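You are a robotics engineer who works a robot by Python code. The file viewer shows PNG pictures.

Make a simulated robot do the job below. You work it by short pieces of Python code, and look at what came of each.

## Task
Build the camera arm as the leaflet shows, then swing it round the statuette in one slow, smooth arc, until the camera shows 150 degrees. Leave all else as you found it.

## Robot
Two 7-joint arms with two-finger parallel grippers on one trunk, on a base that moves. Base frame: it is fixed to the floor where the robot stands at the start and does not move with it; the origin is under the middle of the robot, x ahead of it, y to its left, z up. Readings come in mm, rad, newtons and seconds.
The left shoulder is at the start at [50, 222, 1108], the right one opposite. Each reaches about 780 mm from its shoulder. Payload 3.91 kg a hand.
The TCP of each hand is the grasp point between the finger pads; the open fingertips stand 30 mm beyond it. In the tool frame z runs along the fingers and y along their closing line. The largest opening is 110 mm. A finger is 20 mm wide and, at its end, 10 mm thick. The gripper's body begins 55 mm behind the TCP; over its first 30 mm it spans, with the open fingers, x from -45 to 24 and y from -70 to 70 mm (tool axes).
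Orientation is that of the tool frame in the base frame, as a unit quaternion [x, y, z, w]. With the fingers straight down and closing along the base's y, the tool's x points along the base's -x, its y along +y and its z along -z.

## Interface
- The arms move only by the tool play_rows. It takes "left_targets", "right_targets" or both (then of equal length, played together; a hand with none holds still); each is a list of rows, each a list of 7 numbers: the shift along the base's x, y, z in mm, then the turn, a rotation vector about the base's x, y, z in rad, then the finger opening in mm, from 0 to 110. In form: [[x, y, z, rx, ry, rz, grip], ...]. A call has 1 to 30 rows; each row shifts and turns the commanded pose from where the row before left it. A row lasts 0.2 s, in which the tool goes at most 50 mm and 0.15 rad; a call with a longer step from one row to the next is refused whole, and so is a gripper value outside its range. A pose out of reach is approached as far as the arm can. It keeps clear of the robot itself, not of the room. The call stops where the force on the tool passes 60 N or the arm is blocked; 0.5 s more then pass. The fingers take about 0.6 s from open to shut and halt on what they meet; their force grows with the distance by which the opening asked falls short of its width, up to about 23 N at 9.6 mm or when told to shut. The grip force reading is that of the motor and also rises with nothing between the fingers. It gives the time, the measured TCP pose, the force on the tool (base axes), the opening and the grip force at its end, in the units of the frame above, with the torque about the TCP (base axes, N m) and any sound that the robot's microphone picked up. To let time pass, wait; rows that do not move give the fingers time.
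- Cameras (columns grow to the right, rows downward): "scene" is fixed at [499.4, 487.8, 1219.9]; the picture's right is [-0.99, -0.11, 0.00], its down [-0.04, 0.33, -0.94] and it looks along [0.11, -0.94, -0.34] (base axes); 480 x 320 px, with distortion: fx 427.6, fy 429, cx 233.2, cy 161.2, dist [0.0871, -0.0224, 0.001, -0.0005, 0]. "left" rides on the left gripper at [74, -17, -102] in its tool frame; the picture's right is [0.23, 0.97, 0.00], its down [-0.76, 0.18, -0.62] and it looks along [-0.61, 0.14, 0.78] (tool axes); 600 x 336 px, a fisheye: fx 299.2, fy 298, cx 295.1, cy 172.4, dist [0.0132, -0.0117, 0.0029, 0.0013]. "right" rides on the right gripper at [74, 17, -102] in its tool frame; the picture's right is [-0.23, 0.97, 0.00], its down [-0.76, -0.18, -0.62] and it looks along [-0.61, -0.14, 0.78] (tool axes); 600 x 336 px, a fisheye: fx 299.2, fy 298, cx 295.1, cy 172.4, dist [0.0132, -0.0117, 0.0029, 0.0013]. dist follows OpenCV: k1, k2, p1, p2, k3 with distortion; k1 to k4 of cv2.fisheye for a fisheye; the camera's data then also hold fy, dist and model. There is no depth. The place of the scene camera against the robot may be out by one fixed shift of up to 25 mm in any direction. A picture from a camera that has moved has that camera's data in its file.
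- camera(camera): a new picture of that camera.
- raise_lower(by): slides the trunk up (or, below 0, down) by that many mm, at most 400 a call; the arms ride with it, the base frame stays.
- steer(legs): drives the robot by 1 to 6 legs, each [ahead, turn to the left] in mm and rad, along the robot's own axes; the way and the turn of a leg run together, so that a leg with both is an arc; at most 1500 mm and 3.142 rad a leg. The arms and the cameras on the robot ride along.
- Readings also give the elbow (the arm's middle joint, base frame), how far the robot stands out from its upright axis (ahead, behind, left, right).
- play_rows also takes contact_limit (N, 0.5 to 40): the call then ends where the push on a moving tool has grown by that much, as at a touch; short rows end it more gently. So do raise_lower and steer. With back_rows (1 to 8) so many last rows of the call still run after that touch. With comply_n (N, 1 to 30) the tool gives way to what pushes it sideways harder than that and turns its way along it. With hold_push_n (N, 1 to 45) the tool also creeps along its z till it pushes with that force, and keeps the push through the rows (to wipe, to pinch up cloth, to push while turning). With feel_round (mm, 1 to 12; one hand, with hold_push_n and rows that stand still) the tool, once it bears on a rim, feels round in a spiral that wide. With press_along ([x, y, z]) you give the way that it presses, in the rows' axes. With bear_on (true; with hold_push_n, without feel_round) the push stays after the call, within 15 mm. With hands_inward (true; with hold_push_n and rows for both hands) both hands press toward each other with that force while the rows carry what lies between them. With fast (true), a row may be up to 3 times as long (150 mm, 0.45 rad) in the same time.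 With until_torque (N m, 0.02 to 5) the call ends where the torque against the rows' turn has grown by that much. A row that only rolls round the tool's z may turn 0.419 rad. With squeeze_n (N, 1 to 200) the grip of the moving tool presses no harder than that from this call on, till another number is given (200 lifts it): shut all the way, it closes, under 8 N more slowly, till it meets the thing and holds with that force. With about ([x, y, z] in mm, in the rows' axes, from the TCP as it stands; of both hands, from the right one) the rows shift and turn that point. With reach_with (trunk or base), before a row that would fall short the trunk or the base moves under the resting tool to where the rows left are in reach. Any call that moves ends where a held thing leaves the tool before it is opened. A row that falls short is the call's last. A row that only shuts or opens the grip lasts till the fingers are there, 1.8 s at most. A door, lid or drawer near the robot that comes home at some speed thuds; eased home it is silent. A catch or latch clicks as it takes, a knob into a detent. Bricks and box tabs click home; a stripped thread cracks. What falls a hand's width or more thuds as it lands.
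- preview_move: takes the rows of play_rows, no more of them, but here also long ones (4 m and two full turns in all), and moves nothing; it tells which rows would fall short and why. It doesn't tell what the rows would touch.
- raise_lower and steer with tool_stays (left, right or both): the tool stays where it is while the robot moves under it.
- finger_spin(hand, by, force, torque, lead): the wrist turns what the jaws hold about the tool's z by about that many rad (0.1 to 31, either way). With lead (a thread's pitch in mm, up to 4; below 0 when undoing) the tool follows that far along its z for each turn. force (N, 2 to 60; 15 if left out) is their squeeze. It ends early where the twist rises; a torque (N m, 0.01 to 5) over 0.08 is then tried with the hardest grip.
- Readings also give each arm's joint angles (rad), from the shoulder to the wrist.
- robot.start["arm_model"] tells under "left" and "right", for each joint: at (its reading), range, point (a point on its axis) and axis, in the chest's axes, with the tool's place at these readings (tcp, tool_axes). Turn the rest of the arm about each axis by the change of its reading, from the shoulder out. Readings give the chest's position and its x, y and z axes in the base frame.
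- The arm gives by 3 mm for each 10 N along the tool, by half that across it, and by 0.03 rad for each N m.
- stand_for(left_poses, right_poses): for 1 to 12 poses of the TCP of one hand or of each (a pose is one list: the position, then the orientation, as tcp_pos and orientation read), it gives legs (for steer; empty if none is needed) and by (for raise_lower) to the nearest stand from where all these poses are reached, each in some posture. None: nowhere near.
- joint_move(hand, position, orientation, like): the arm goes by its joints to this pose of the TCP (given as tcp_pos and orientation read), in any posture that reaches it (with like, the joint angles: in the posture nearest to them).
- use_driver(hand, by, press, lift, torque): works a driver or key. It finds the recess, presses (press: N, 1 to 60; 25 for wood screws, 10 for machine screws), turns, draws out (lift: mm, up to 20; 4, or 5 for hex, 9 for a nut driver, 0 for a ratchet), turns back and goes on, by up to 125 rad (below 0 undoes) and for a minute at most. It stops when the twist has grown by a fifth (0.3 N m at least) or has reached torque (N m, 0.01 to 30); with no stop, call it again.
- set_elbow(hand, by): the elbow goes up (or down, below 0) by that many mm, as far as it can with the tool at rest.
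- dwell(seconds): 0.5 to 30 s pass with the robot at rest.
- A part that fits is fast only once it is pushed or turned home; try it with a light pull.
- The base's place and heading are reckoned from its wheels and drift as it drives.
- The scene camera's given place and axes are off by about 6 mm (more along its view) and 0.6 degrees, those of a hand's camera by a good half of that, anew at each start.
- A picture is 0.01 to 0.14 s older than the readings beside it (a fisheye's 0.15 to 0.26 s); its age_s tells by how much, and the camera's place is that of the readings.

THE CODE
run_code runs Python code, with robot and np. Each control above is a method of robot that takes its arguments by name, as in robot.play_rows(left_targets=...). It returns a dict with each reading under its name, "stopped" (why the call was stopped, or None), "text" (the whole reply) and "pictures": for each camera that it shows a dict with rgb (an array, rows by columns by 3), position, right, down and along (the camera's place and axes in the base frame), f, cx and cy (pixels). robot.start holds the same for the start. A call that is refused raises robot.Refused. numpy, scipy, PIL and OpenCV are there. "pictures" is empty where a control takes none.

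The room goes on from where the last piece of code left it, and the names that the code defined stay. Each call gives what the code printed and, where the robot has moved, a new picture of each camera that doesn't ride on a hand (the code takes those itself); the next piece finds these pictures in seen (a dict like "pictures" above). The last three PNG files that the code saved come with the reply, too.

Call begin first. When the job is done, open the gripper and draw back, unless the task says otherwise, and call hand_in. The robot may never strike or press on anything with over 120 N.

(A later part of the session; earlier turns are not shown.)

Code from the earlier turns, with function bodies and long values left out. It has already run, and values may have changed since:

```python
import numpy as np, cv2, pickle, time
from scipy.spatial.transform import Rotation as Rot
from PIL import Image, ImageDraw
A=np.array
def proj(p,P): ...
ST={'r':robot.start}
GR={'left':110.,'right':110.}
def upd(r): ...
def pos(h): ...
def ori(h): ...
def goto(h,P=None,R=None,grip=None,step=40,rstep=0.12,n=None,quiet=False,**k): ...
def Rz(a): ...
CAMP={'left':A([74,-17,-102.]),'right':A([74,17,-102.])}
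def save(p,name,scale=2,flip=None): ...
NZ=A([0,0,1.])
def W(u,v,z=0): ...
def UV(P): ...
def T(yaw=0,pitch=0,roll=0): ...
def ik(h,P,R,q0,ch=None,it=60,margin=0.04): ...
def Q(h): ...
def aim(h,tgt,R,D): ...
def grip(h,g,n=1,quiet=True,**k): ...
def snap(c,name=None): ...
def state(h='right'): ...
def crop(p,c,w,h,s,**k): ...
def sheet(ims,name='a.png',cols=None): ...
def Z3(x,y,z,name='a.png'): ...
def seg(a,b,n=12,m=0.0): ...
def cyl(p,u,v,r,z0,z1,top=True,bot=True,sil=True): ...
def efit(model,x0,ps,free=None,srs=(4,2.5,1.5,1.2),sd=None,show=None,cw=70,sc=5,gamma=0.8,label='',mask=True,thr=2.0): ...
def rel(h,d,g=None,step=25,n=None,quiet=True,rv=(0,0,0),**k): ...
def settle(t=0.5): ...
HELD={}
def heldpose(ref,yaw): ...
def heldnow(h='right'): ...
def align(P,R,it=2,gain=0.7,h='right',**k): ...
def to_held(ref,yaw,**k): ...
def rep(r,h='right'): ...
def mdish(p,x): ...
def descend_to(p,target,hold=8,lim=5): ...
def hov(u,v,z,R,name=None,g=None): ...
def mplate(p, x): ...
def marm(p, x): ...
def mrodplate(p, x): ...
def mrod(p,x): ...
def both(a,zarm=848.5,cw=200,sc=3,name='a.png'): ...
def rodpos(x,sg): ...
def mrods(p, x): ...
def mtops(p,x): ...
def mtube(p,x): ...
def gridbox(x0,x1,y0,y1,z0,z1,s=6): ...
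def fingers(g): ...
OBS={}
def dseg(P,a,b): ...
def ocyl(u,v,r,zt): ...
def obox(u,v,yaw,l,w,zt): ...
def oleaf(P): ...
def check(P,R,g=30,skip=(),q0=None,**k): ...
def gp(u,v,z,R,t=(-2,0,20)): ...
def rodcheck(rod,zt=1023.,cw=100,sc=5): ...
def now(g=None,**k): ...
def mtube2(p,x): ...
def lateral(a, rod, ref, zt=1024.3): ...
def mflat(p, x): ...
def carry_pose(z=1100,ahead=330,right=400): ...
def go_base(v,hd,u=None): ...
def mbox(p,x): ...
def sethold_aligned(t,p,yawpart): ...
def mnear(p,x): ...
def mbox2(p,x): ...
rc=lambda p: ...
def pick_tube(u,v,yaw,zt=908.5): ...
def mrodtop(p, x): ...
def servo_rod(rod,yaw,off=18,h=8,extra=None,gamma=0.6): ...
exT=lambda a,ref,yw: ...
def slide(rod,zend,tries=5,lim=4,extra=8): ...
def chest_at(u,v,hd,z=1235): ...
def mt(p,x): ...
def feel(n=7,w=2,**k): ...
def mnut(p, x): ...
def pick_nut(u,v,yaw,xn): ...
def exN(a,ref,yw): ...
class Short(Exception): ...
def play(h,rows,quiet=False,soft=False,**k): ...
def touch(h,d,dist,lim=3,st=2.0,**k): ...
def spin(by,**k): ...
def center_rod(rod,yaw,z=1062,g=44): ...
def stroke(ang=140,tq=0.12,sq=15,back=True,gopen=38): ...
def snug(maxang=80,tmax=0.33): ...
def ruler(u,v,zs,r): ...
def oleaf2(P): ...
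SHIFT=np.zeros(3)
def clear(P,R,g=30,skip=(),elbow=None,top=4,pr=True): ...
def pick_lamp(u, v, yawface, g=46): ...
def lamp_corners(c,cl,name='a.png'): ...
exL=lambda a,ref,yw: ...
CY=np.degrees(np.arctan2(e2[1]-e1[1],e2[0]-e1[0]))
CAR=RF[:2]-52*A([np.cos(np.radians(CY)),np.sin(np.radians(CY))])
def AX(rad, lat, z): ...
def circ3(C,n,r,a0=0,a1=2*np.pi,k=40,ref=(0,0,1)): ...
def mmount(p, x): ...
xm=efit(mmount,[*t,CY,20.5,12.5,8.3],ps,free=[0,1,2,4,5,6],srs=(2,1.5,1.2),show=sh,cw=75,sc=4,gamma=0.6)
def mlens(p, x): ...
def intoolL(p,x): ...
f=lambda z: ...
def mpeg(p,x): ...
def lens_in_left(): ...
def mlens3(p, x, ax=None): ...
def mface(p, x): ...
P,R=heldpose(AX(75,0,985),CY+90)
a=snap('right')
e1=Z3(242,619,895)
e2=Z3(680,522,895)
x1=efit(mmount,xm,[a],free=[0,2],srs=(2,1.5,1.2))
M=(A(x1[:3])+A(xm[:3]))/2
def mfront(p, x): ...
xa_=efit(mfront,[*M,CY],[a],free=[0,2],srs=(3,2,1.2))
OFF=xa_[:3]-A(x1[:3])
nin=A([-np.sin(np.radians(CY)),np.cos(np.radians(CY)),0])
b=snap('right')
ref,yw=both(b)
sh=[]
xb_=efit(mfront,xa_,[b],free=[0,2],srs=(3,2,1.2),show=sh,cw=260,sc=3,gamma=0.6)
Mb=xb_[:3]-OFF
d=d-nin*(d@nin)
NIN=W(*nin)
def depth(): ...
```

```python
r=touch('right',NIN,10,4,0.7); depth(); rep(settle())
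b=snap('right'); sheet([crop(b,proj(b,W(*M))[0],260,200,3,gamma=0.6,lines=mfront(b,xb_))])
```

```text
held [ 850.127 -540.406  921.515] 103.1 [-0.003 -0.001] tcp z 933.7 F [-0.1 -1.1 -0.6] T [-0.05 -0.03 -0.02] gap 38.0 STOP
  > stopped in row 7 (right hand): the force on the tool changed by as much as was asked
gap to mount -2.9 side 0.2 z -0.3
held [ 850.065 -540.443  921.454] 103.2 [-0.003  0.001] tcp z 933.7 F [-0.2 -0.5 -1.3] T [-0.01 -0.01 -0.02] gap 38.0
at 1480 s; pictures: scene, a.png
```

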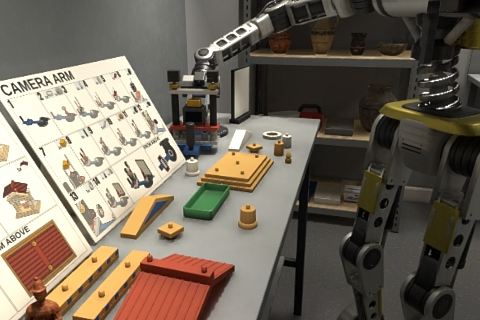

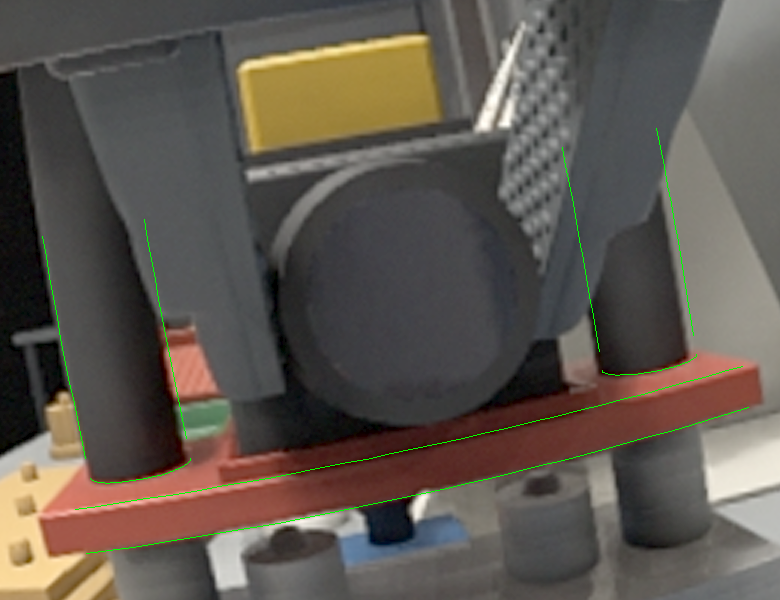

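```python
for i in range(6):
    r=upd(robot.play_rows(right_targets=[list(NIN*0.8)+[0,0,0,0]]*2+[[0,0,0,0,0,0,0]]*2)); rep(r); depth()
    if 'heard' in r['text'] or UV(r['right_wrist_force'])@nin<-9: break
```

```text
held [ 849.968 -540.463  921.413] 103.0 [-0.003  0.003] tcp z 933.7 F [ 1.7 -4.3  0.1] T [-0.04 -0.01  0.02] gap 38.0 
gap to mount -2.9 side 0.1 z -0.4
held [ 850.012 -540.266  921.392] 103.1 [-0.004  0.003] tcp z 933.7 F [ 0.7 -6.5  0.4] T [-0.05 -0.05  0.05] gap 38.0 
gap to mount -3.0 side 0.2 z -0.4
held [ 850.097 -540.154  921.492] 103.1 [-0.004  0.003] tcp z 933.8 F [ 0.7 -8.3  0.6] T [-0.03  0.04  0.1 ] gap 38.0 
gap to mount -3.1 side 0.3 z -0.3
held [ 850.308 -539.96   921.49 ] 103.0 [-0.004  0.006] tcp z 933.9 F [  2.2 -11.7   1.6] T [-0.07  0.02  0.08] gap 38.0 
gap to mount -3.3 side 0.5 z -0.3
at 1483 s; pictures: scene
```

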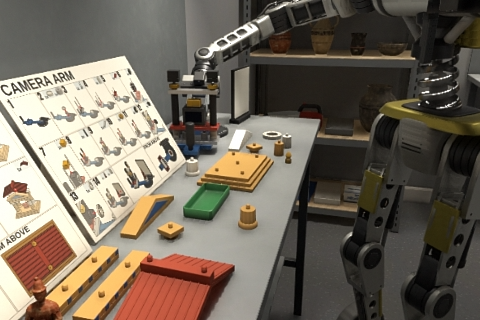

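```python
for i in range(8):
    r=upd(robot.play_rows(right_targets=[list(-NIN*0.9)+[0,0,0,0]]*2+[[0,0,0,0,0,0,0]]*2)); rep(r); depth()
    if UV(r['right_wrist_force'])@nin>3 or (M-heldnow()[0])@nin>2: break
```

```text
held [ 850.408 -539.931  921.509] 102.9 [-0.006  0.005] tcp z 933.9 F [ 2.7 -8.5  0.7] T [-0.08 -0.01  0.05] gap 38.0 
gap to mount -3.3 side 0.6 z -0.3
held [ 850.198 -539.927  921.513] 103.0 [-0.003  0.003] tcp z 933.8 F [ 2.5 -3.7  0. ] T [-0.01  0.02  0.04] gap 38.0 
gap to mount -3.3 side 0.4 z -0.3
held [ 850.027 -540.152  921.413] 103.0 [-0.003  0.003] tcp z 933.7 F [ 2.7 -3.3 -0.1] T [-0.06  0.    0.03] gap 38.0 
gap to mount -3.2 side 0.2 z -0.4
held [ 849.444 -540.325  920.954] 103.2 [-0.003  0.001] tcp z 933.2 F [ 2.3 -0.4  0.3] T [-0.02 -0.03 -0.04] gap 38.0 
gap to mount -3.1 side -0.4 z -0.9
held [ 850.266 -541.929  921.154] 103.2 [-0.003  0.001] tcp z 933.4 F [0.4 1.3 0.3] T [-0.02 -0.   -0.05] gap 38.0 
gap to mount -1.4 side 0.0 z -0.7
held [ 851.288 -542.307  921.555] 103.4 [-0.002  0.001] tcp z 933.8 F [-0.2  0.2 -1.2] T [-0.02 -0.03  0.01] gap 38.0 
gap to mount -0.8 side 0.9 z -0.3
held [ 851.844 -544.642  920.854] 103.2 [-0.003  0.001] tcp z 933.1 F [ 0.8 -0.1 -0.5] T [-0.04  0.01  0.03] gap 38.0 
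gap to mount 1.6 side 0.9 z -1.0
held [ 850.477 -546.756  921.155] 103.4 [-0.002  0.001] tcp z 933.4 F [-0.8 -0.8  0.1] T [-0.04  0.04  0.04] gap 38.1 
gap to mount 3.4 side -0.9 z -0.7
at 1491 s; pictures: scene
```

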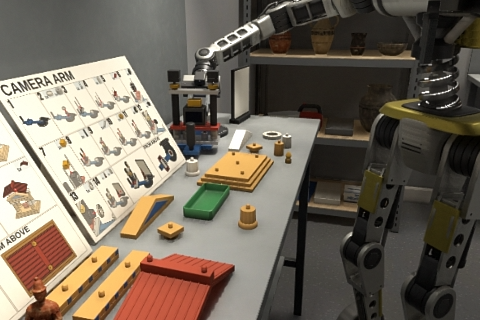

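```python
r=touch('right',NIN,14,4,0.7); depth()
grip('right',58,3); rel('right',-NIN*25+NZ*30,step=8,contact_limit=4); rel('right',-NIN*20+NZ*70,step=15,contact_limit=4); now(top=2)
R=T(CY+90,0); goto('right',W(*AX(85,0,1075)),T(CY+90,20),quiet=True,grip=80)
ps=[]
for P,R in [(AX(72,0,1030),T(CY+90,0)),(AX(50,-5,1040),T(CY+45,0))]:
    o=check(W(*P),R,80,top=2)
R=T(CY+90,-12); P=W(*AX(75,0,1035)); check(P,R,80,top=3)
R=T(CY,0); P=W(*AX(48,-10,1075)); check(P,R,80,top=3)
goto('right',W(*AX(70,0,1085)),T(CY+45,0),quiet=True); goto('right',P,R,quiet=True); settle(); a=snap('right','lens0')
sheet([crop(a,proj(a,W(*AX(35,0,925)))[0],110,90,7,gamma=0.5)])
```

```text
held [ 850.927 -539.631  921.455] 103.4 [-0.002  0.001] tcp z 933.7 F [ 1.  -0.7 -0.6] T [-0.03 -0.    0.04] gap 38.1 STOP
  > stopped in row 16 (right hand): the force on the tool changed by as much as was asked
gap to mount -3.5 side 1.2 z -0.4
uvz [ 865.6 -614.2 1033.3] elbow [ 688. -947. 1204.] [(41.7, 'lampF', 'fingers'), (44.3, 'lampN', 'fingers')]
ik 0.0 [ 1.35  1.07 -1.31  1.43  1.46 -1.63 -0.65] elbow [ 728. -849. 1206.] [(40.3, 'lampF', 'fingers'), (41.1, 'lampN', 'body')]
ik 0.0 [ 1.38  1.03 -1.31  1.44  1.46 -1.65  0.18] elbow [ 731. -834. 1209.] [(0.0, 'lampN', 'fingers'), (6.2, 'nutN', 'fingers')]
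ik 0.0 [ 1.4   0.98 -1.36  1.39  1.34 -1.79 -0.62] elbow [ 733. -820. 1209.] [(34.4, 'lampF', 'body'), (34.5, 'lampN', 'body'), (55.4, 'nutF', 'fingers')]
ik 0.0 [ 1.44  1.03 -1.28  1.45  1.48 -1.74  0.99] elbow [ 732. -833. 1219.] [(12.8, 'lampN', 'fingers'), (33.0, 'lampF', 'fingers'), (35.4, 'rodN', 'fingers')]
at 1507 s; pictures: scene, a.png
```

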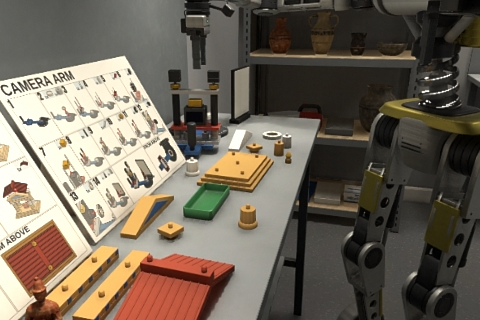

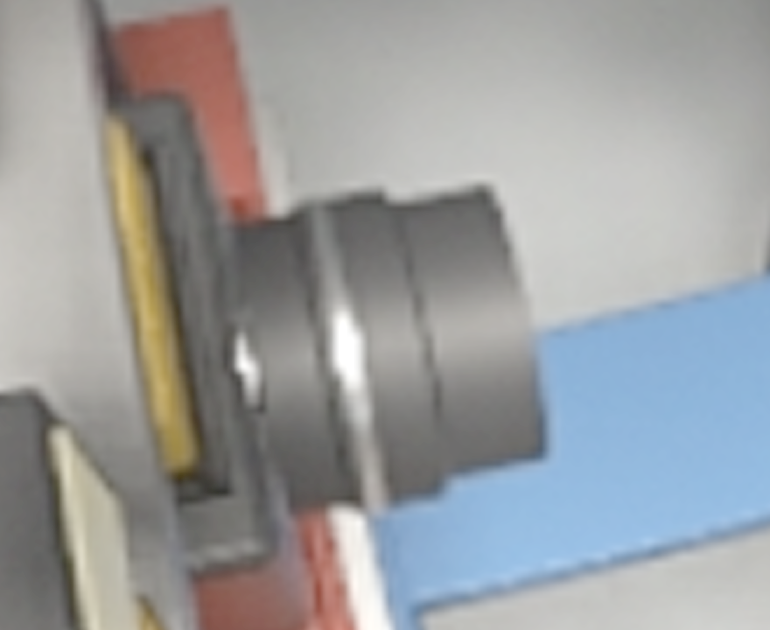

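```python
Ms=M+nin*3.3; Ms[2]=921.6   # shoulder when home
def lenspose(phi,back=0,gb=17,pit=55):
    Rr=Rot.from_rotvec(NIN*np.radians(phi)); R=Rr*T(CY+90,pit); return W(*(Ms-nin*(gb+back)))-R.apply([0,0,23]),R
for phi in (-45,-35,0,35,45):
    P,R=lenspose(phi); print(phi,end=' '); check(P,R,56,top=5,skip=('cam','batt','bar','lampF','lampN','nutN','nutF'),q0=[0.9,1.25,-1.3,1.25,2.4,-0.8,-1.5])
```

```text
-45 ik 0.1 [ 0.15  1.26 -0.63  1.6   2.81 -0.28 -2.6 ] elbow [ 661. -957. 1137.] [(-0.5, 'screen', 'forearm'), (0.0, 'red', 'fingers'), (1.5, 'dish', 'cam'), (21.4, 'tubeN', 'fingers'), (22.8, 'boss', 'fingers')]
-35 ik 0.0 [ 0.48  1.33 -1.    1.56  2.82 -0.35 -2.38] elbow [ 678. -947. 1162.] [(1.5, 'red', 'fingers'), (3.7, 'screen', 'wrist'), (7.1, 'dish', 'cam'), (19.1, 'tubeN', 'fingers'), (22.6, 'tubeF', 'fingers')]
0 ik 0.0 [ 0.85  1.22 -1.24  1.25  2.55 -0.87 -1.61] elbow [ 700. -906. 1161.] [(12.0, 'red', 'fingers'), (16.2, 'tubeF', 'fingers'), (16.7, 'tubeN', 'fingers'), (20.2, 'rodF', 'fingers'), (21.8, 'rodN', 'fingers')]
35 ik 0.0 [ 1.01  0.9  -1.31  0.6   2.6  -1.5  -1.27] elbow [ 716. -814. 1132.] [(0.0, 'red', 'fingers'), (8.6, 'wall', 'wrist'), (19.1, 'tubeF', 'fingers'), (22.2, 'tubeN', 'fingers'), (23.3, 'rodF', 'fingers')]
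45 ik 3.4 [ 1.07  0.64 -1.34  0.09  2.59 -1.81 -1.27] elbow [ 711. -753. 1121.] [(-8.6, 'wall', 'wrist'), (0.0, 'red', 'fingers'), (21.5, 'boss', 'fingers'), (21.8, 'tubeF', 'fingers'), (25.6, 'tubeN', 'fingers')]
at 1507 s; pictures: none, as the robot has not moved
```

```python
SK=('cam','batt','bar','lampF','lampN','nutN','nutF')
def lenspose(phi,back=0,gb=22,pit=55):
    Rr=Rot.from_rotvec(NIN*np.radians(phi)); R=Rr*T(CY+90,pit); return W(*(Ms-nin*(gb+back)))-R.apply([0,0,23]),R
goto('right',W(*AX(80,0,1090)),T(CY+45,10),quiet=True,grip=58); goto('right',W(*AX(100,0,1060)),T(CY+90,45),quiet=True)
P,R=lenspose(0,25); goto('right',P+NZ*50,R,quiet=True,step=20); now(skip=SK,top=3)
r=upd(robot.set_elbow(hand='right',by=30))
align(*lenspose(0,25),step=10); align(*lenspose(0,0),step=5,contact_limit=4); settle(); now(skip=SK,top=3)
HELD['t']=ori('right').inv().apply(W(*Ms)-pos('right')); HELD['R']=T(CY+90,55).inv()*Rz(CY+90-7.7)
a=snap('right'); AXL=NIN; sh=[]; xf=efit(mface,[*Ms,14.7,18.3],[a],free=[0,2],srs=(4,3,2,1.2),show=sh,cw=130,sc=4,gamma=0.5); sheet(sh)
print(Ms,a['R'].inv().apply(W(*xf[:3])-a['tcp']),HELD['t'])
```

```text
uvz [ 865.9 -604.2  984.7] elbow [ 694. -934. 1186.] [(43.1, 'tubeF', 'fingers'), (45.4, 'tubeN', 'fingers'), (46.8, 'rodF', 'fingers')]
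uvz [ 859.3 -580.   933.5] elbow [ 703. -907. 1167.] [(14.4, 'red', 'fingers'), (20.0, 'tubeF', 'fingers'), (21.1, 'tubeN', 'fingers')]
 [ 848.01 -540.06  921.86   14.7    18.3 ] med 0.17
[ 849.795 -540.057  921.6  ] [-13.062   1.335  42.367] [-13.969   0.113  40.393]
at 1520 s; pictures: scene, a.png
```

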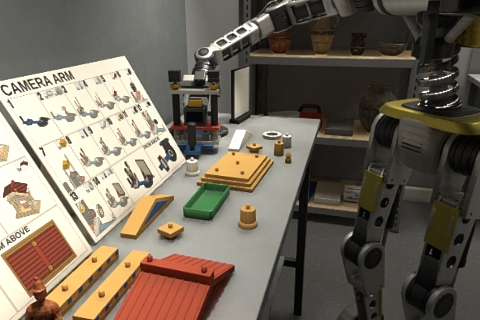

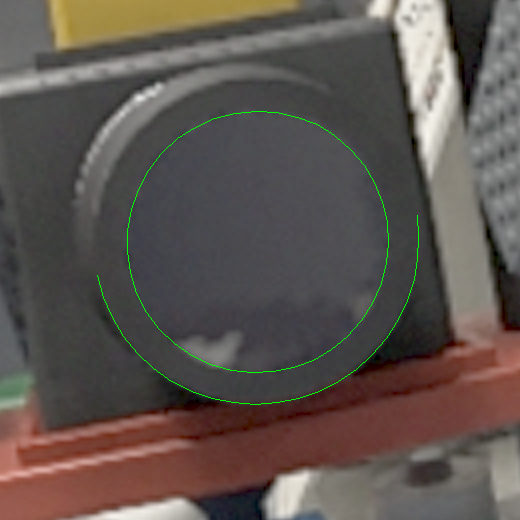

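```python
print(Ms, NIN, nin, CAR, CY, SHIFT)
print(state('right'))
```

```text
[ 849.795 -540.057  921.6  ] [-0.095  0.995  0.   ] [-0.228  0.974  0.   ] [ 847.656 -524.344] 13.175222346263322 [ 2.656 26.156  0.   ]
uvz [ 859.26  -580.001  933.5  ] q [ 0.911  1.23  -1.335  1.248  2.604 -0.862 -1.646] elbow [ 702.58  -907.144 1166.7  ] chest z 1235.6
None
at 1520 s; pictures: none, as the robot has not moved
```

```python
p=snap('right','l0'); save(p,'a.png',2)
Ms0=Ms.copy()
Ms=Ms+A([-1.2,-0.28,0])
P,R=lenspose(-18); check(P,R,58)
P,R=lenspose(18); check(P,R,58)
print(GR)
```

```text
ik 0.0 [ 0.78  1.32 -1.26  1.45  2.68 -0.57 -1.96] elbow [ 690. -933. 1174.] [(4.3, 'cam', 'fingers'), (10.5, 'red', 'fingers'), (10.6, 'lampN', 'fingers'), (11.3, 'lampF', 'fingers')]
ik 0.2 [ 0.98  1.11 -1.37  1.    2.63 -1.16 -1.44] elbow [ 712. -872. 1155.] [(4.4, 'cam', 'fingers'), (8.3, 'red', 'fingers'), (9.7, 'lampF', 'fingers'), (11.6, 'lampN', 'fingers')]
{'left': 110.0, 'right': 58.0}
at 1520 s; pictures: a.png
```

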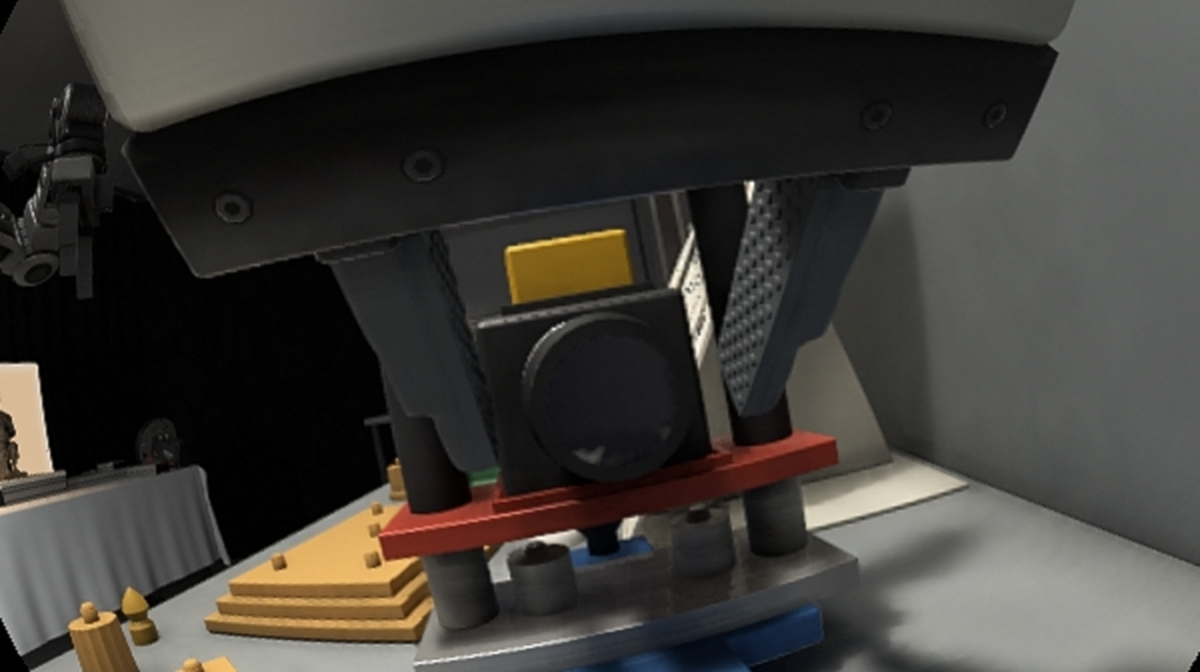

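```python
for ph in (-6,-12,-18):
    P,R=lenspose(ph); r=goto('right',P,R,quiet=True,n=2)
r=settle(); rep(r)
p=snap('right','l1'); save(p,'a.png',2)
r=grip('right',0,3,squeeze_n=20); r=settle(); rep(r)
p=snap('right','l2'); save(p,'b.png',2)
```

```text
held [ 849.132 -540.716  921.857] 103.0 [-0.301 -0.073] tcp z 932.9 F [0.6 0.1 0.3] T [ 0.03  0.   -0.02] gap 57.8 
held [ 848.929 -540.761  921.696] 103.3 [-0.301 -0.073] tcp z 932.8 F [-1.3 -0.3  0.4] T [-0.01  0.04  0.  ] gap 37.9
at 1525 s; pictures: scene, a.png, b.png
```

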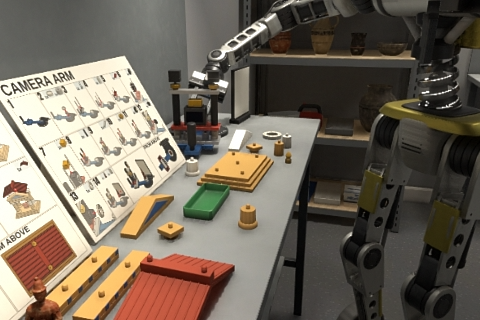

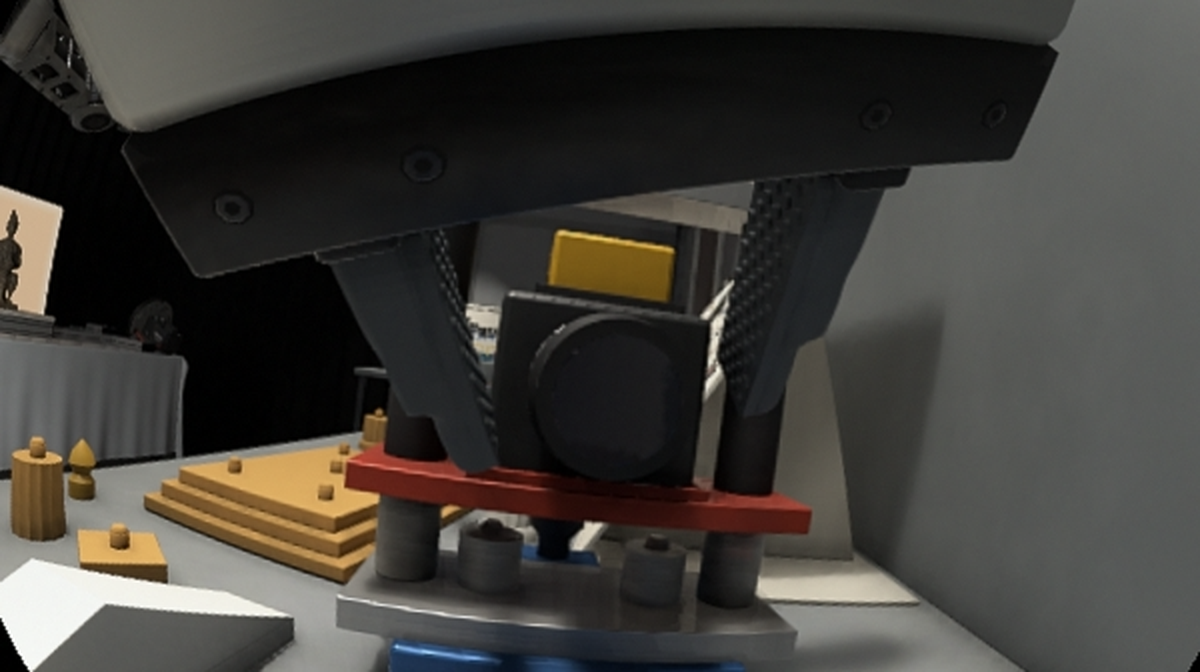

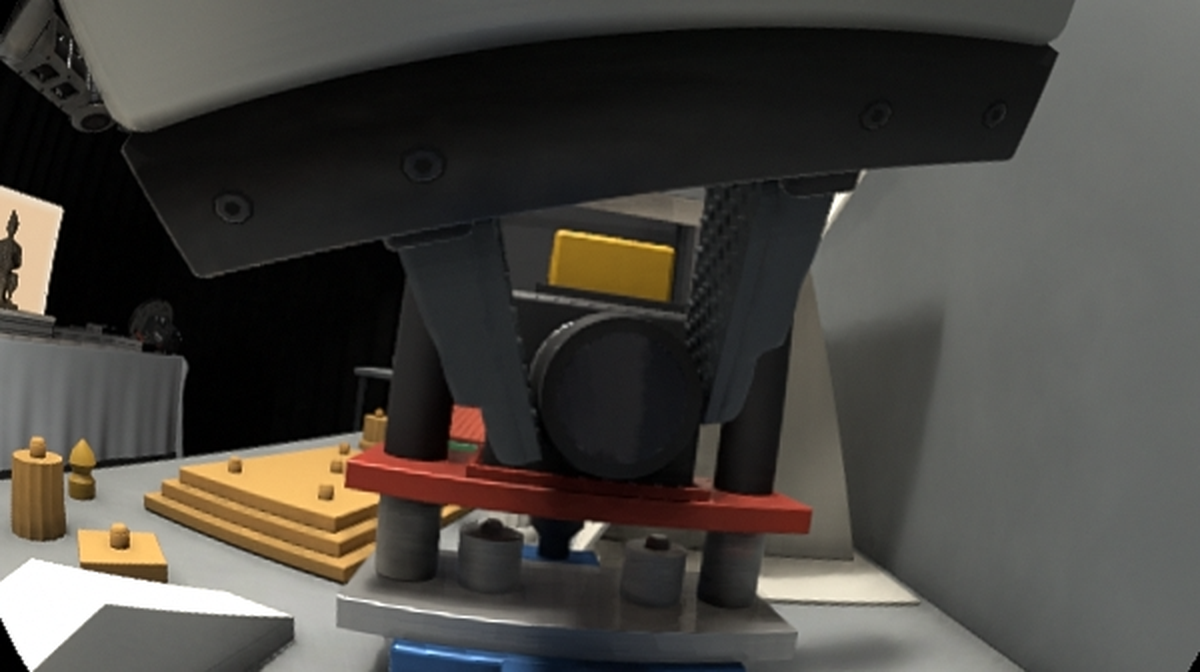

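```python
def lensref():
    return pos('right')+ori('right').apply([0,0,23])
def lrep(r,tag=''):
    Lp=lensref(); F_=A(r['right_wrist_force']); Tq=A(r['right_torque'])+np.cross((pos('right')-Lp)/1000,F_)
    d=UV(Lp)-(Ms-nin*22)
    ph=np.degrees((ori('right')*T(CY+90,55).inv()).as_rotvec()@NIN)
    ex=[l[:200] for l in r['text'].split('\n') if not any(l.startswith(x) for x in ['left_','right_','clock','trunk travel','robot x','stands out','chest','right joints allow','left joints allow'])]
    print(tag,'phi %.1f ax %.2f off'%(ph,d@nin),(d-nin*(d@nin)).round(1),'Fax %.1f'%(F_@NIN),'F',UV(F_).round(1),'Tax %.3f'%(Tq@NIN),'gap',r['right_finger_gap'],ex)
def twist(dphi,n=1,push=4,**k):
    ab=ori('right').apply([0,0,23]); rv=NIN*np.radians(dphi)/n
    kw=dict(hold_push_n=push,press_along=list(map(float,NIN))) if push else {}
    r=upd(robot.play_rows(right_targets=[[0,0,0]+list(map(float,rv))+[GR['right']]]*n,about=list(map(float,ab)),**kw,**k)); return r
r=twist(0,3); lrep(r,'push')
for i in range(6):
    r=twist(6,3,until_torque=0.25); lrep(r,i)
    if r['stopped'] or 'heard' in r['text']: break
p=snap('right','l3'); save(p,'a.png',2)
```

```text
push phi -18.1 ax -0.06 off [-0.9 -0.2 -1.3] Fax -4.7 F [ 0.2 -4.8  2.1] Tax 0.005 gap 37.9 ['heard: snap']
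0 phi -16.4 ax 0.37 off [-0.8 -0.2  0.2] Fax -0.6 F [ 0.2 -0.6 -0.5] Tax 0.217 gap 37.9 ['stopped in row 3 (right hand): the torque grew by the amount asked; the commanded pose is now the measured one']
at 1527 s; pictures: scene, a.png
```

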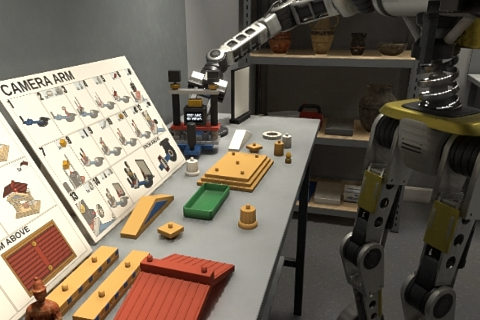

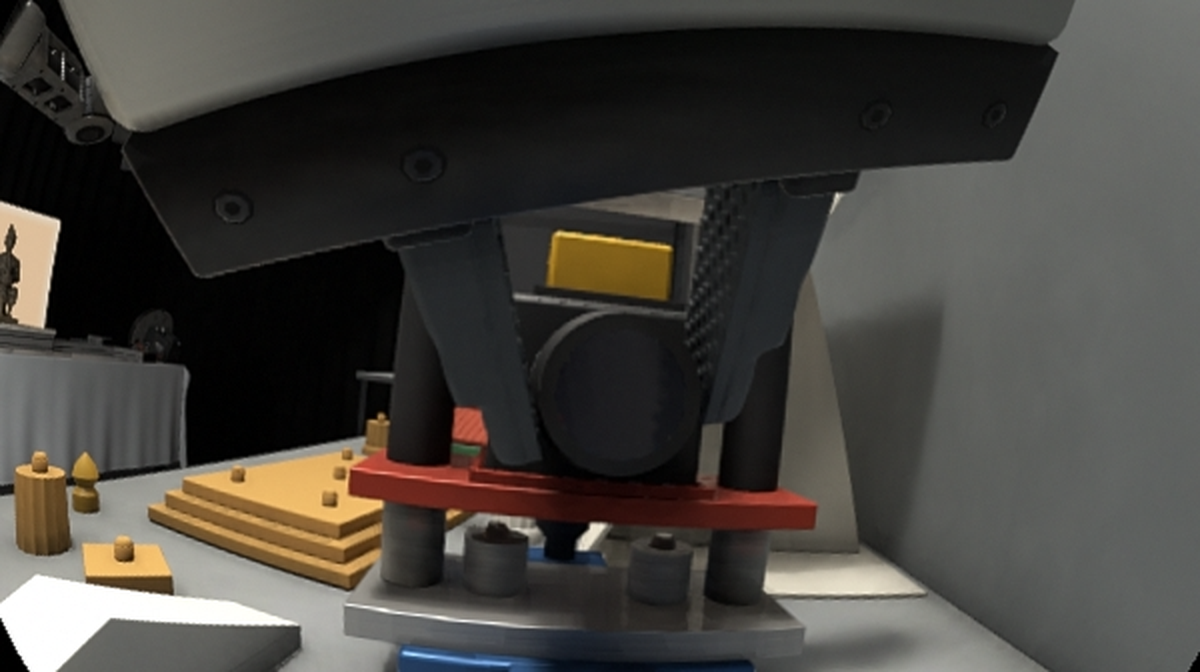

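```python
r=twist(-1.5,1,push=0); r=settle(); lrep(r,'untwist')
r=rel('right',-NIN*1.5,n=3); r=settle(); lrep(r,'pull')
r=rel('right',NIN*1.5,n=2); r=settle(); lrep(r,'back')
r=grip('right',58,3); 
p=snap('scene','s_disp')
Image.fromarray(p['rgb'][95:135,175:215]).resize((800,800),Image.BICUBIC).save('a.png')
```

```text
untwist phi -17.7 ax 0.27 off [-0.8 -0.2 -0.1] Fax -0.2 F [0.9 0.  0.1] Tax 0.403 gap 38.0 []
pull phi -17.7 ax -0.13 off [-0.9 -0.2 -0. ] Fax 2.8 F [0.4 3.  0.8] Tax 0.344 gap 38.0 []
back phi -17.7 ax -0.12 off [-1.  -0.2 -0. ] Fax 0.4 F [0.3 0.4 1.2] Tax 0.357 gap 38.0 []
at 1531 s; pictures: scene, a.png
```

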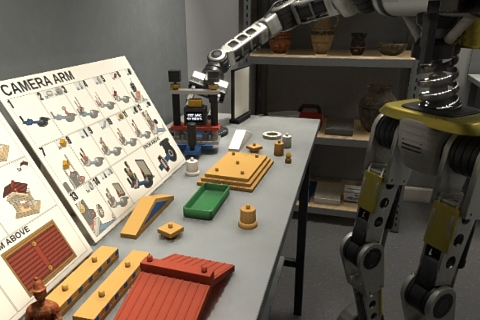

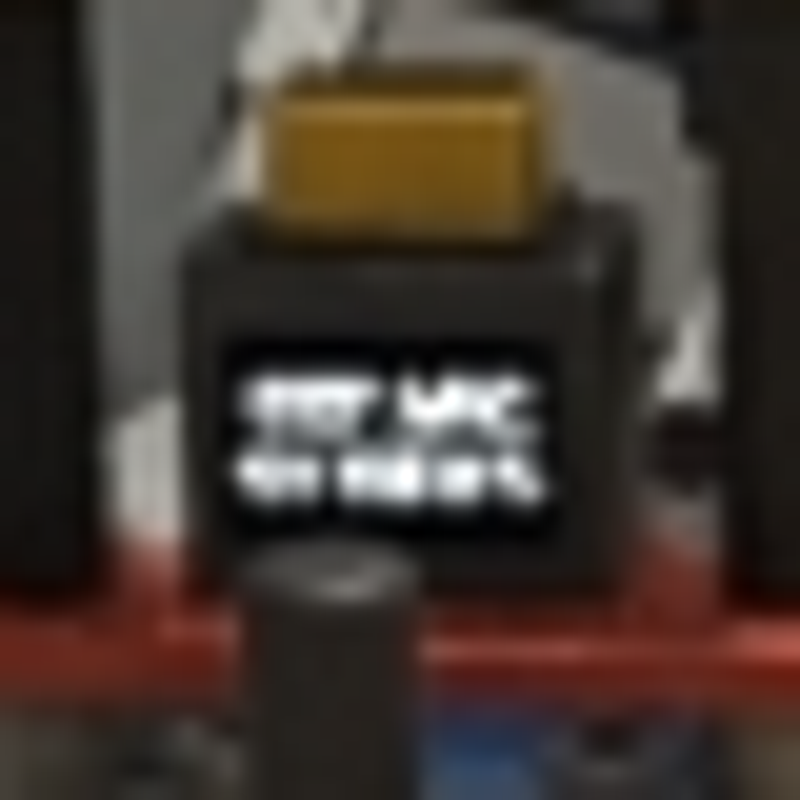

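```python
P,R=lenspose(0); goto('right',P,R,quiet=True,n=4)
P,R=lenspose(0,25); goto('right',P,R,quiet=True,n=2)
r=settle()
p=snap('right','l4'); save(p,'a.png',2)
print({k:(v if len(str(v))<200 else type(v)) for k,v in (OBS.items() if isinstance(OBS,dict) else enumerate(OBS))})
```

```text
{'wall': <function <lambda> at 0x7fc3077be0c0>, 'table': <function <lambda> at 0x7fc3077bdda0>, 'leaflet': <function oleaf at 0x7fc3077bde40>, 'handle': <function ocyl.<locals>.<lambda> at 0x7fc3077be520>, 'rodN': <function ocyl.<locals>.<lambda> at 0x7fc3077be160>, 'rodF': <function ocyl.<locals>.<lambda> at 0x7fc3077bdb20>, 'dish': <function ocyl.<locals>.<lambda> at 0x7fc3077bda80>, 'screen': <function obox.<locals>.f at 0x7fc3077bd620>, 'gable': <function obox.<locals>.f at 0x7fc3077bd800>, 'column': <function ocyl.<locals>.<lambda> at 0x7fc3077bd3a0>, 'plate': <function obox.<locals>.f at 0x7fc3077bd6c0>, 'big': <function obox.<locals>.f at 0x7fc3077bd300>, 'cols': <function obox.<locals>.f at 0x7fc3077bd940>, 'boss': <function obox.<locals>.f at 0x7fc3077bd4e0>, 'foot': <function obox.<locals>.f at 0x7fc3077be660>, 'cam': <function obox.<locals>.f at 0x7fc3077bfa60>, 'red': <function obox.<locals>.f at 0x7fc307840900>, 'batt': <function obox.<locals>.f at 0x7fc3078c5300>, 'tubeF': <function ocyl.<locals>.<lambda> at 0x7fc30781c2c0>, 'tubeN': <function ocyl.<locals>.<lambda> at 0x7fc307840c20>, 'bar': <function obox.<locals>.f at 0x7fc3078c7f60>, 'nutF': <function ocyl.<locals>.<lambda> at 0x7fc3078d3c40>, 'nutN': <function ocyl.<locals>.<lambda> at 0x7fc3078d2020>, 'lampN': <function ocyl.<locals>.<lambda> at 0x7fc3078d2a20>, 'lampF': <function ocyl.<locals>.<lambda> at 0x7fc30781efc0>}
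at 1533 s; pictures: scene, a.png
```

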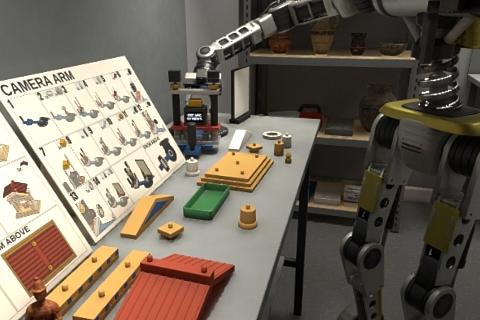

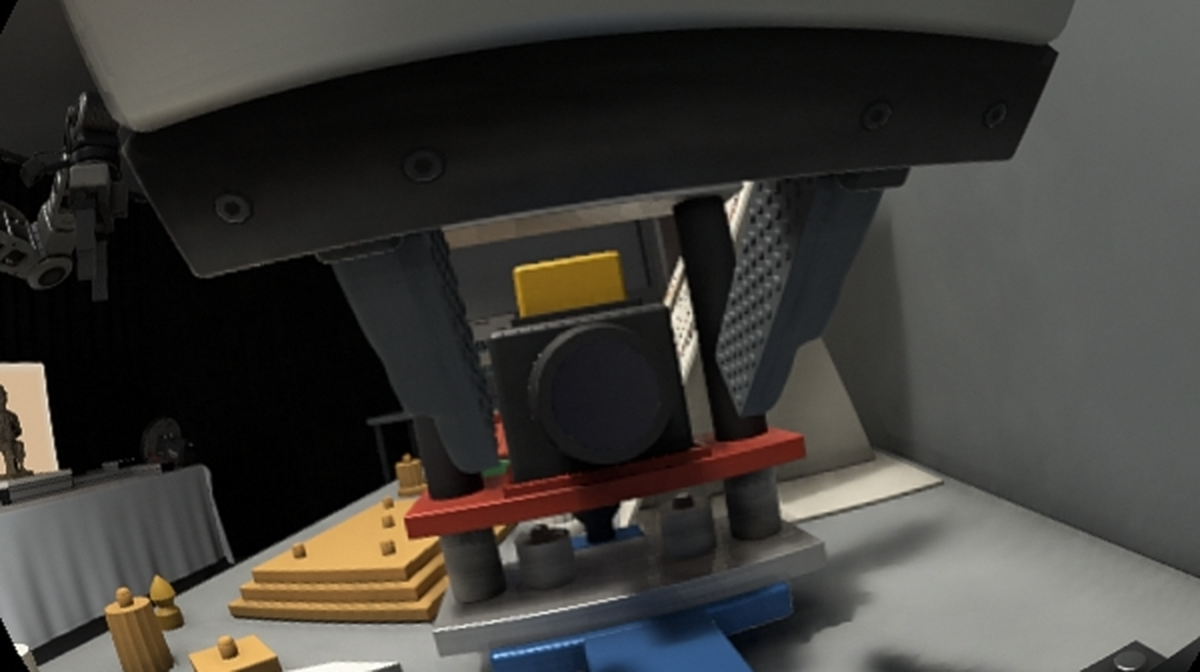

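```python
DISP=AX(-28,0,921); print(DISP, UV(pos('left')), Q('left'), UV(ST['r']['left_elbow']))
for yw,pt,D in [(-46,40,230),(-55,45,220),(-40,40,230)]:
    R=T(yw,pt); P=aim('left',W(*DISP),R,D); q,e,pts=ik('left',P,R,Q('left')); print(UV(P).round(),round(e,1),q.round(2),UV(pts[3]).round(),UV(pts[1]).round()); clear(P,R,110,elbow=UV(pts[3]))
```

```text
[ 841.274 -497.081  921.   ] [ 261.824 -284.081 1130.4  ] [ 1.358  1.204 -0.955  2.37  -1.311  1.913 -1.95 ] [   5.635 -196.921 1219.7  ]
[ 778. -443.  992.] 166.6 [ 1.82 -0.09 -2.24  1.1  -1.51  0.22 -2.96] [ 336. -274. 1235.] [ 117. -477. 1232.]
[(31.7, 'bar', 'fingers'), (33.0, 'lampN', 'fingers'), (38.0, 'nutN', 'fingers'), (41.1, 'tubeN', 'fingers')]
[ 790. -436.  981.] 45.9 [ 1.6  -0.36 -2.53  0.59 -2.82 -0.77 -1.63] [ 391. -360. 1223.] [ 117. -477. 1232.]
[(37.2, 'bar', 'fingers'), (37.4, 'lampN', 'fingers'), (39.2, 'leaflet', 'fingers'), (42.4, 'nutN', 'fingers')]
[ 773. -450.  992.] 188.4 [ 1.81 -0.06 -2.23  1.09 -1.44  0.29 -2.96] [ 329. -268. 1236.] [ 117. -477. 1232.]
[(25.2, 'bar', 'fingers'), (27.1, 'lampN', 'fingers'), (32.1, 'nutN', 'fingers'), (35.1, 'tubeN', 'fingers')]
at 1533 s; pictures: none, as the robot has not moved
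```

```python
for yw,pt,D in [(-30,30,210),(-45,25,220),(-45,10,200),(-20,30,200),(0,30,200)]:
    R=T(yw,pt); P=aim('right',W(*DISP),R,D); print((yw,pt),UV(P).round(),end=' '); check(P,R,58,q0=[1.4,1.3,-1.1,2.0,1.6,-1.8,0.1])
# off-axis: camera placed behind the display, hand yaw free
for C,yw,pt in [((770,-370,1020),0,10),((770,-370,1020),-20,10),((760,-360,1010),-20,20)]:
    R=T(yw,pt); P=W(*C)-R.apply(CAMP['right']); print(C,(yw,pt),UV(P).round(),end=' '); check(P,R,58,q0=[1.4,1.3,-1.1,2.0,1.6,-1.8,0.1])
```

```text
(-30, 30) [ 799. -466.  994.] ik 0.0 [ 1.24  0.57 -1.3   1.44  0.83 -1.88  2.07] elbow [ 713. -707. 1152.] [(4.8, 'lampN', 'fingers'), (8.5, 'bar', 'fingers'), (9.8, 'nutN', 'fingers'), (13.4, 'tubeN', 'fingers')]
(-45, 25) [ 808. -454. 1005.] ik 0.0 [ 1.29  0.49 -1.27  1.22  0.93 -1.91  2.2 ] elbow [ 708. -683. 1163.] [(18.7, 'lampN', 'fingers'), (22.9, 'bar', 'fingers'), (23.7, 'nutN', 'fingers'), (27.2, 'tubeN', 'fingers')]
(-45, 10) [ 831. -480.  999.] ik 0.0 [ 1.28  0.67 -1.23  1.25  1.16 -1.74  2.11] elbow [ 724. -732. 1169.] [(0.0, 'bar', 'fingers'), (0.4, 'lampN', 'fingers'), (5.4, 'nutN', 'fingers'), (7.5, 'batt', 'fingers')]
(-20, 30) [ 801. -477.  988.] ik 0.2 [ 1.21  0.66 -1.31  1.56  0.8  -1.81  1.95] elbow [ 719. -734. 1150.] [(0.0, 'bar', 'fingers'), (0.0, 'lampN', 'fingers'), (0.0, 'nutN', 'fingers'), (6.2, 'tubeN', 'fingers')]
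(0, 30) [ 797. -492.  988.] ik 0.0 [ 1.18  0.82 -1.32  1.76  0.78 -1.66  1.69] elbow [ 725. -780. 1154.] [(0.0, 'bar', 'fingers'), (0.0, 'lampN', 'body'), (0.0, 'nutN', 'fingers'), (0.0, 'rodN', 'fingers')]
(770, -370, 1020) (0, 10) [ 861. -387.  932.] ik 0.1 [ 1.28  0.31 -1.27  0.63  1.08 -1.39  1.13] elbow [ 682. -634. 1155.] [(0.0, 'leaflet', 'fingers'), (20.9, 'handle', 'fingers'), (39.3, 'lampF', 'body'), (41.6, 'bar', 'body')]
(770, -370, 1020) (-20, 10) [ 849. -417.  932.] ik 0.1 [ 1.24  0.42 -1.27  0.85  1.07 -1.49  1.56] elbow [ 697. -666. 1148.] [(0.0, 'handle', 'fingers'), (0.0, 'leaflet', 'fingers'), (12.6, 'bar', 'body'), (26.8, 'lampF', 'body')]
(760, -360, 1010) (-20, 20) [ 852. -412.  939.] ik 0.1 [ 1.24  0.4  -1.29  0.91  0.89 -1.52  1.66] elbow [ 693. -660. 1146.] [(0.0, 'handle', 'fingers'), (0.0, 'leaflet', 'fingers'), (26.7, 'bar', 'body'), (37.9, 'lampF', 'body')]
at 1533 s; pictures: none, as the robot has not moved
```

```python
def path(wps,g=None,h='right',dry=False,minclear=12,skip=()):
    P0,R0=pos(h),ori(h); q=Q(h); worst=(1e9,); emax=0
    for (uvz,R) in wps:
        P=W(*uvz); rv=(R*R0.inv()).as_rotvec(); n=int(max(1,np.ceil(np.linalg.norm(P-P0)/20),np.ceil(np.linalg.norm(rv)/0.12)))
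        for i in range(1,n+1):
            Pi=P0+(P-P0)*i/n; Ri=Rot.from_rotvec(rv*i/n)*R0
            q,e,pts=ik(h,Pi,Ri,q); emax=max(emax,e)
            c=clear(Pi,Ri,GR[h] if g is None else g,skip,UV(pts[3]),pr=False)[0]
            if c[0]<worst[0]: worst=c+(UV(Pi).round(),)
        P0,R0=P,R
    print('worst',worst,'ik',round(emax,1),q.round(2))
    if dry or worst[0]<minclear or emax>3: print('not run'); return None
    for (uvz,R) in wps: r=goto(h,W(*uvz),R,grip=g,quiet=True)
    return settle()
R=T(-45,25); Pd=UV(aim('right',W(*DISP),R,235))
P1,R1=lenspose(0,50)
r=path([(UV(P1),R1),((840,-660,1060),T(95,45)),((760,-620,1110),T(50,25)),((720,-500,1110),T(-10,25)),((770,-430,1090),R),(Pd,R)],g=58)
if r:
    p=snap('right','d1'); save(p,'a.png',2); crop(p,proj(p,W(*DISP)[None])[0],90,70,10).save('b.png')
```

```text
worst (10.4, 'screen', 'cam', array([ 853., -647., 1006.])) ik 0.1 [ 1.47  0.49 -1.56  1.21  1.17 -1.8   2.29]
not run
at 1533 s; pictures: none, as the robot has not moved
```

```python
P1,R1=lenspose(0,35)
r=path([(UV(P1),R1),((850,-635,1010),T(100,50)),((830,-635,1080),T(90,40)),((760,-610,1110),T(50,25)),((720,-500,1110),T(-10,25)),((770,-430,1090),R),(Pd,R)],g=58)
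if r:
    p=snap('right','d1'); save(p,'a.png',2); crop(p,proj(p,W(*DISP)[None])[0],90,70,10).save('b.png')
```

```text
worst (20.9, 'screen', 'cam', array([ 850., -635., 1010.])) ik 0.2 [ 1.47  0.49 -1.55  1.21  1.17 -1.8   2.28]
at 1544 s; pictures: scene, a.png, b.png
```

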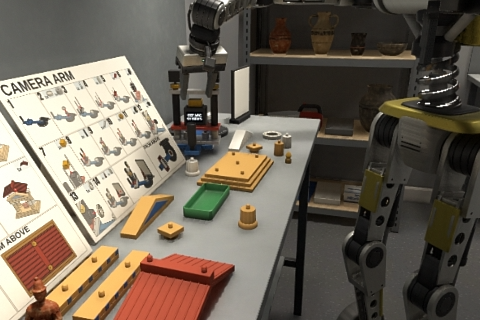

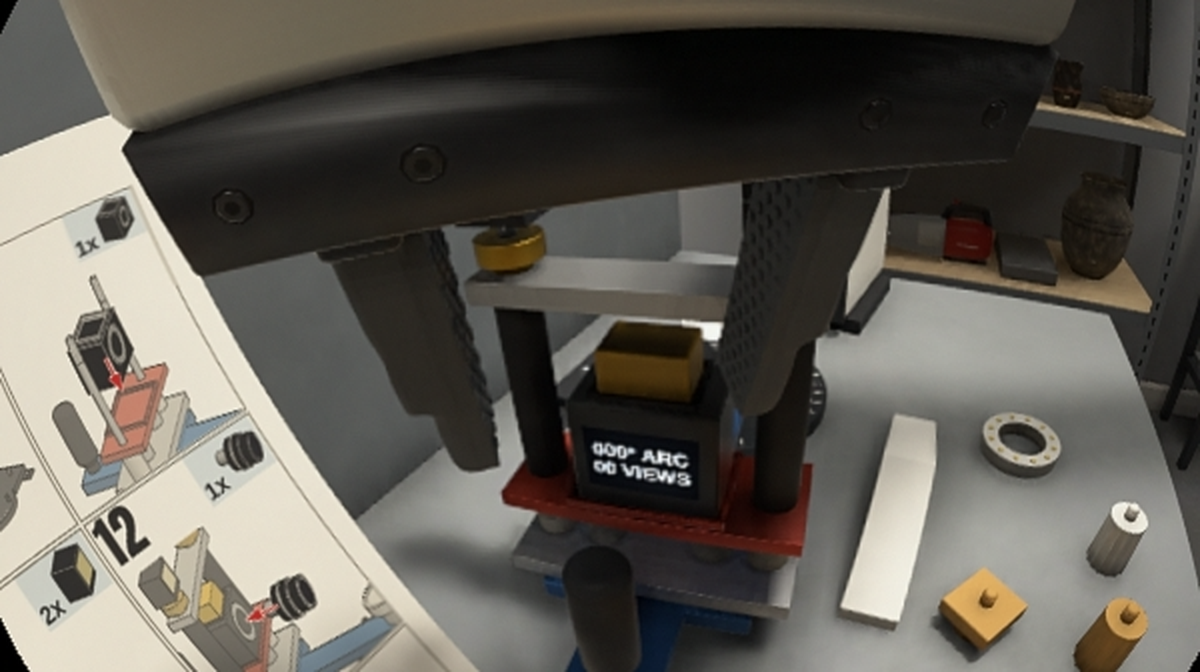

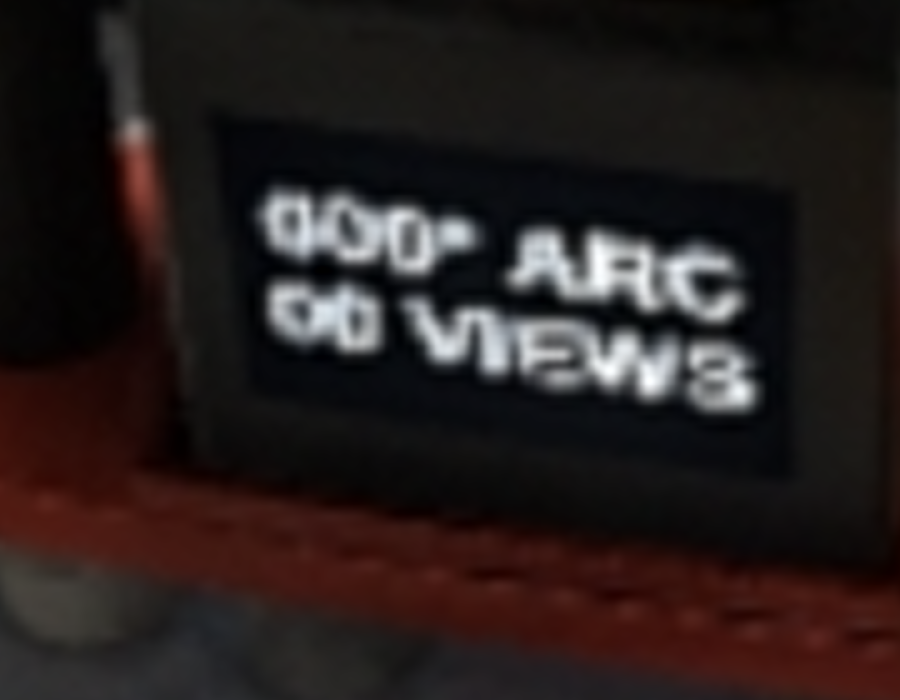

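```python
RG=A([663,-709,826])
R=T(30,0); Pa=UV(aim('right',W(*RG),R,230)); print(Pa)
r=path([((770,-430,1090),T(-45,25)),((710,-520,1110),T(-10,15)),((Pa[0],Pa[1],1060),R),(Pa,R)],g=100)
if r:
    p=snap('right','r1'); save(p,'a.png',2)
    R=T(110,0); Pa=UV(aim('right',W(*RG),R,200)); print(Pa)
    r=path([(Pa,R)],g=100)
    if r: p=snap('right','r2'); save(p,'b.png',2)
state()
```

```text
[ 644.104 -710.592  933.669]
worst (25.4, 'lampN', 'fingers', array([ 796., -442., 1028.])) ik 7.4 [ 1.4   1.57 -1.93  2.41  1.16 -1.23  1.19]
not run
uvz [ 802.994 -445.224 1013.1  ] q [ 1.597  0.473 -1.806  1.203  1.358 -1.667  2.318] elbow [ 710.151 -669.083 1243.7  ] chest z 1238.6
at 1544 s; pictures: none, as the robot has not moved
```

```python
Ra=T(40,-20); Pa=UV(aim('right',W(*RG),Ra,230)); Rb=T(103,-35); Pb=UV(aim('right',W(*RG),Rb,200)); print(Pa,Pb)
r=path([((770,-430,1090),T(-45,25)),((710,-520,1110),T(-10,10)),((Pa[0],Pa[1]+20,1030),Ra),(Pa,Ra)],g=100)
if r:
    p=snap('right','r1'); save(p,'a.png',2)
    r=path([(Pb,Rb)],g=100)
    if r: p=snap('right','r2'); save(p,'b.png',2)
state()
```

```text
[ 673.67  -689.513  933.045] [ 648.931 -669.396  894.818]
worst (25.4, 'lampN', 'fingers', array([ 796., -442., 1028.])) ik 0.0 [ 1.39  1.32 -1.82  2.04  1.6  -1.45  0.81]
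worst (8.4, 'cols', 'fingers', array([ 659., -677.,  910.])) ik 0.0 [ 1.33  0.9  -1.96  2.03  1.3  -1.73  0.24]
not run
uvz [ 673.288 -689.001  933.5  ] q [ 1.367  1.321 -1.777  2.047  1.592 -1.478  0.822] elbow [ 703.882 -918.269 1211.5  ] chest z 1233.7
at 1550 s; pictures: scene, a.png
```

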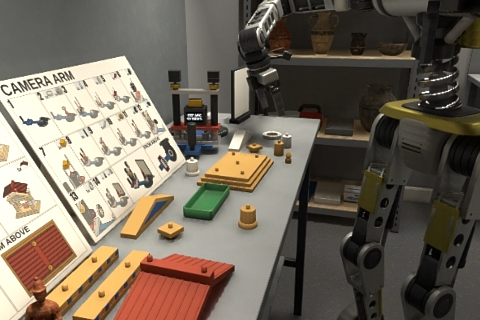

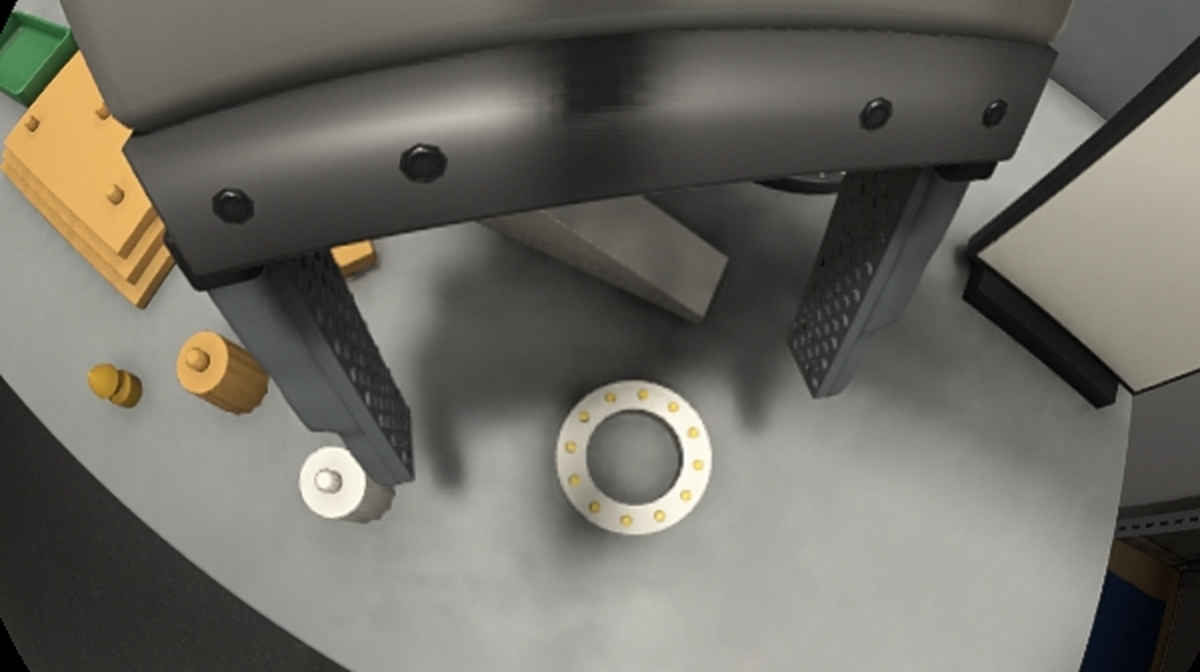

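```python
Rb=T(103,-35); Pb=UV(aim('right',W(*RG),Rb,225))
r=path([(Pb,Rb)],g=90)
if r: p=snap('right','r2'); save(p,'b.png',2)
```

```text
worst (20.4, 'cols', 'fingers', array([ 656., -675.,  925.])) ik 0.0 [ 1.37  0.91 -1.92  2.07  1.35 -1.79  0.26]
at 1553 s; pictures: scene, b.png
```

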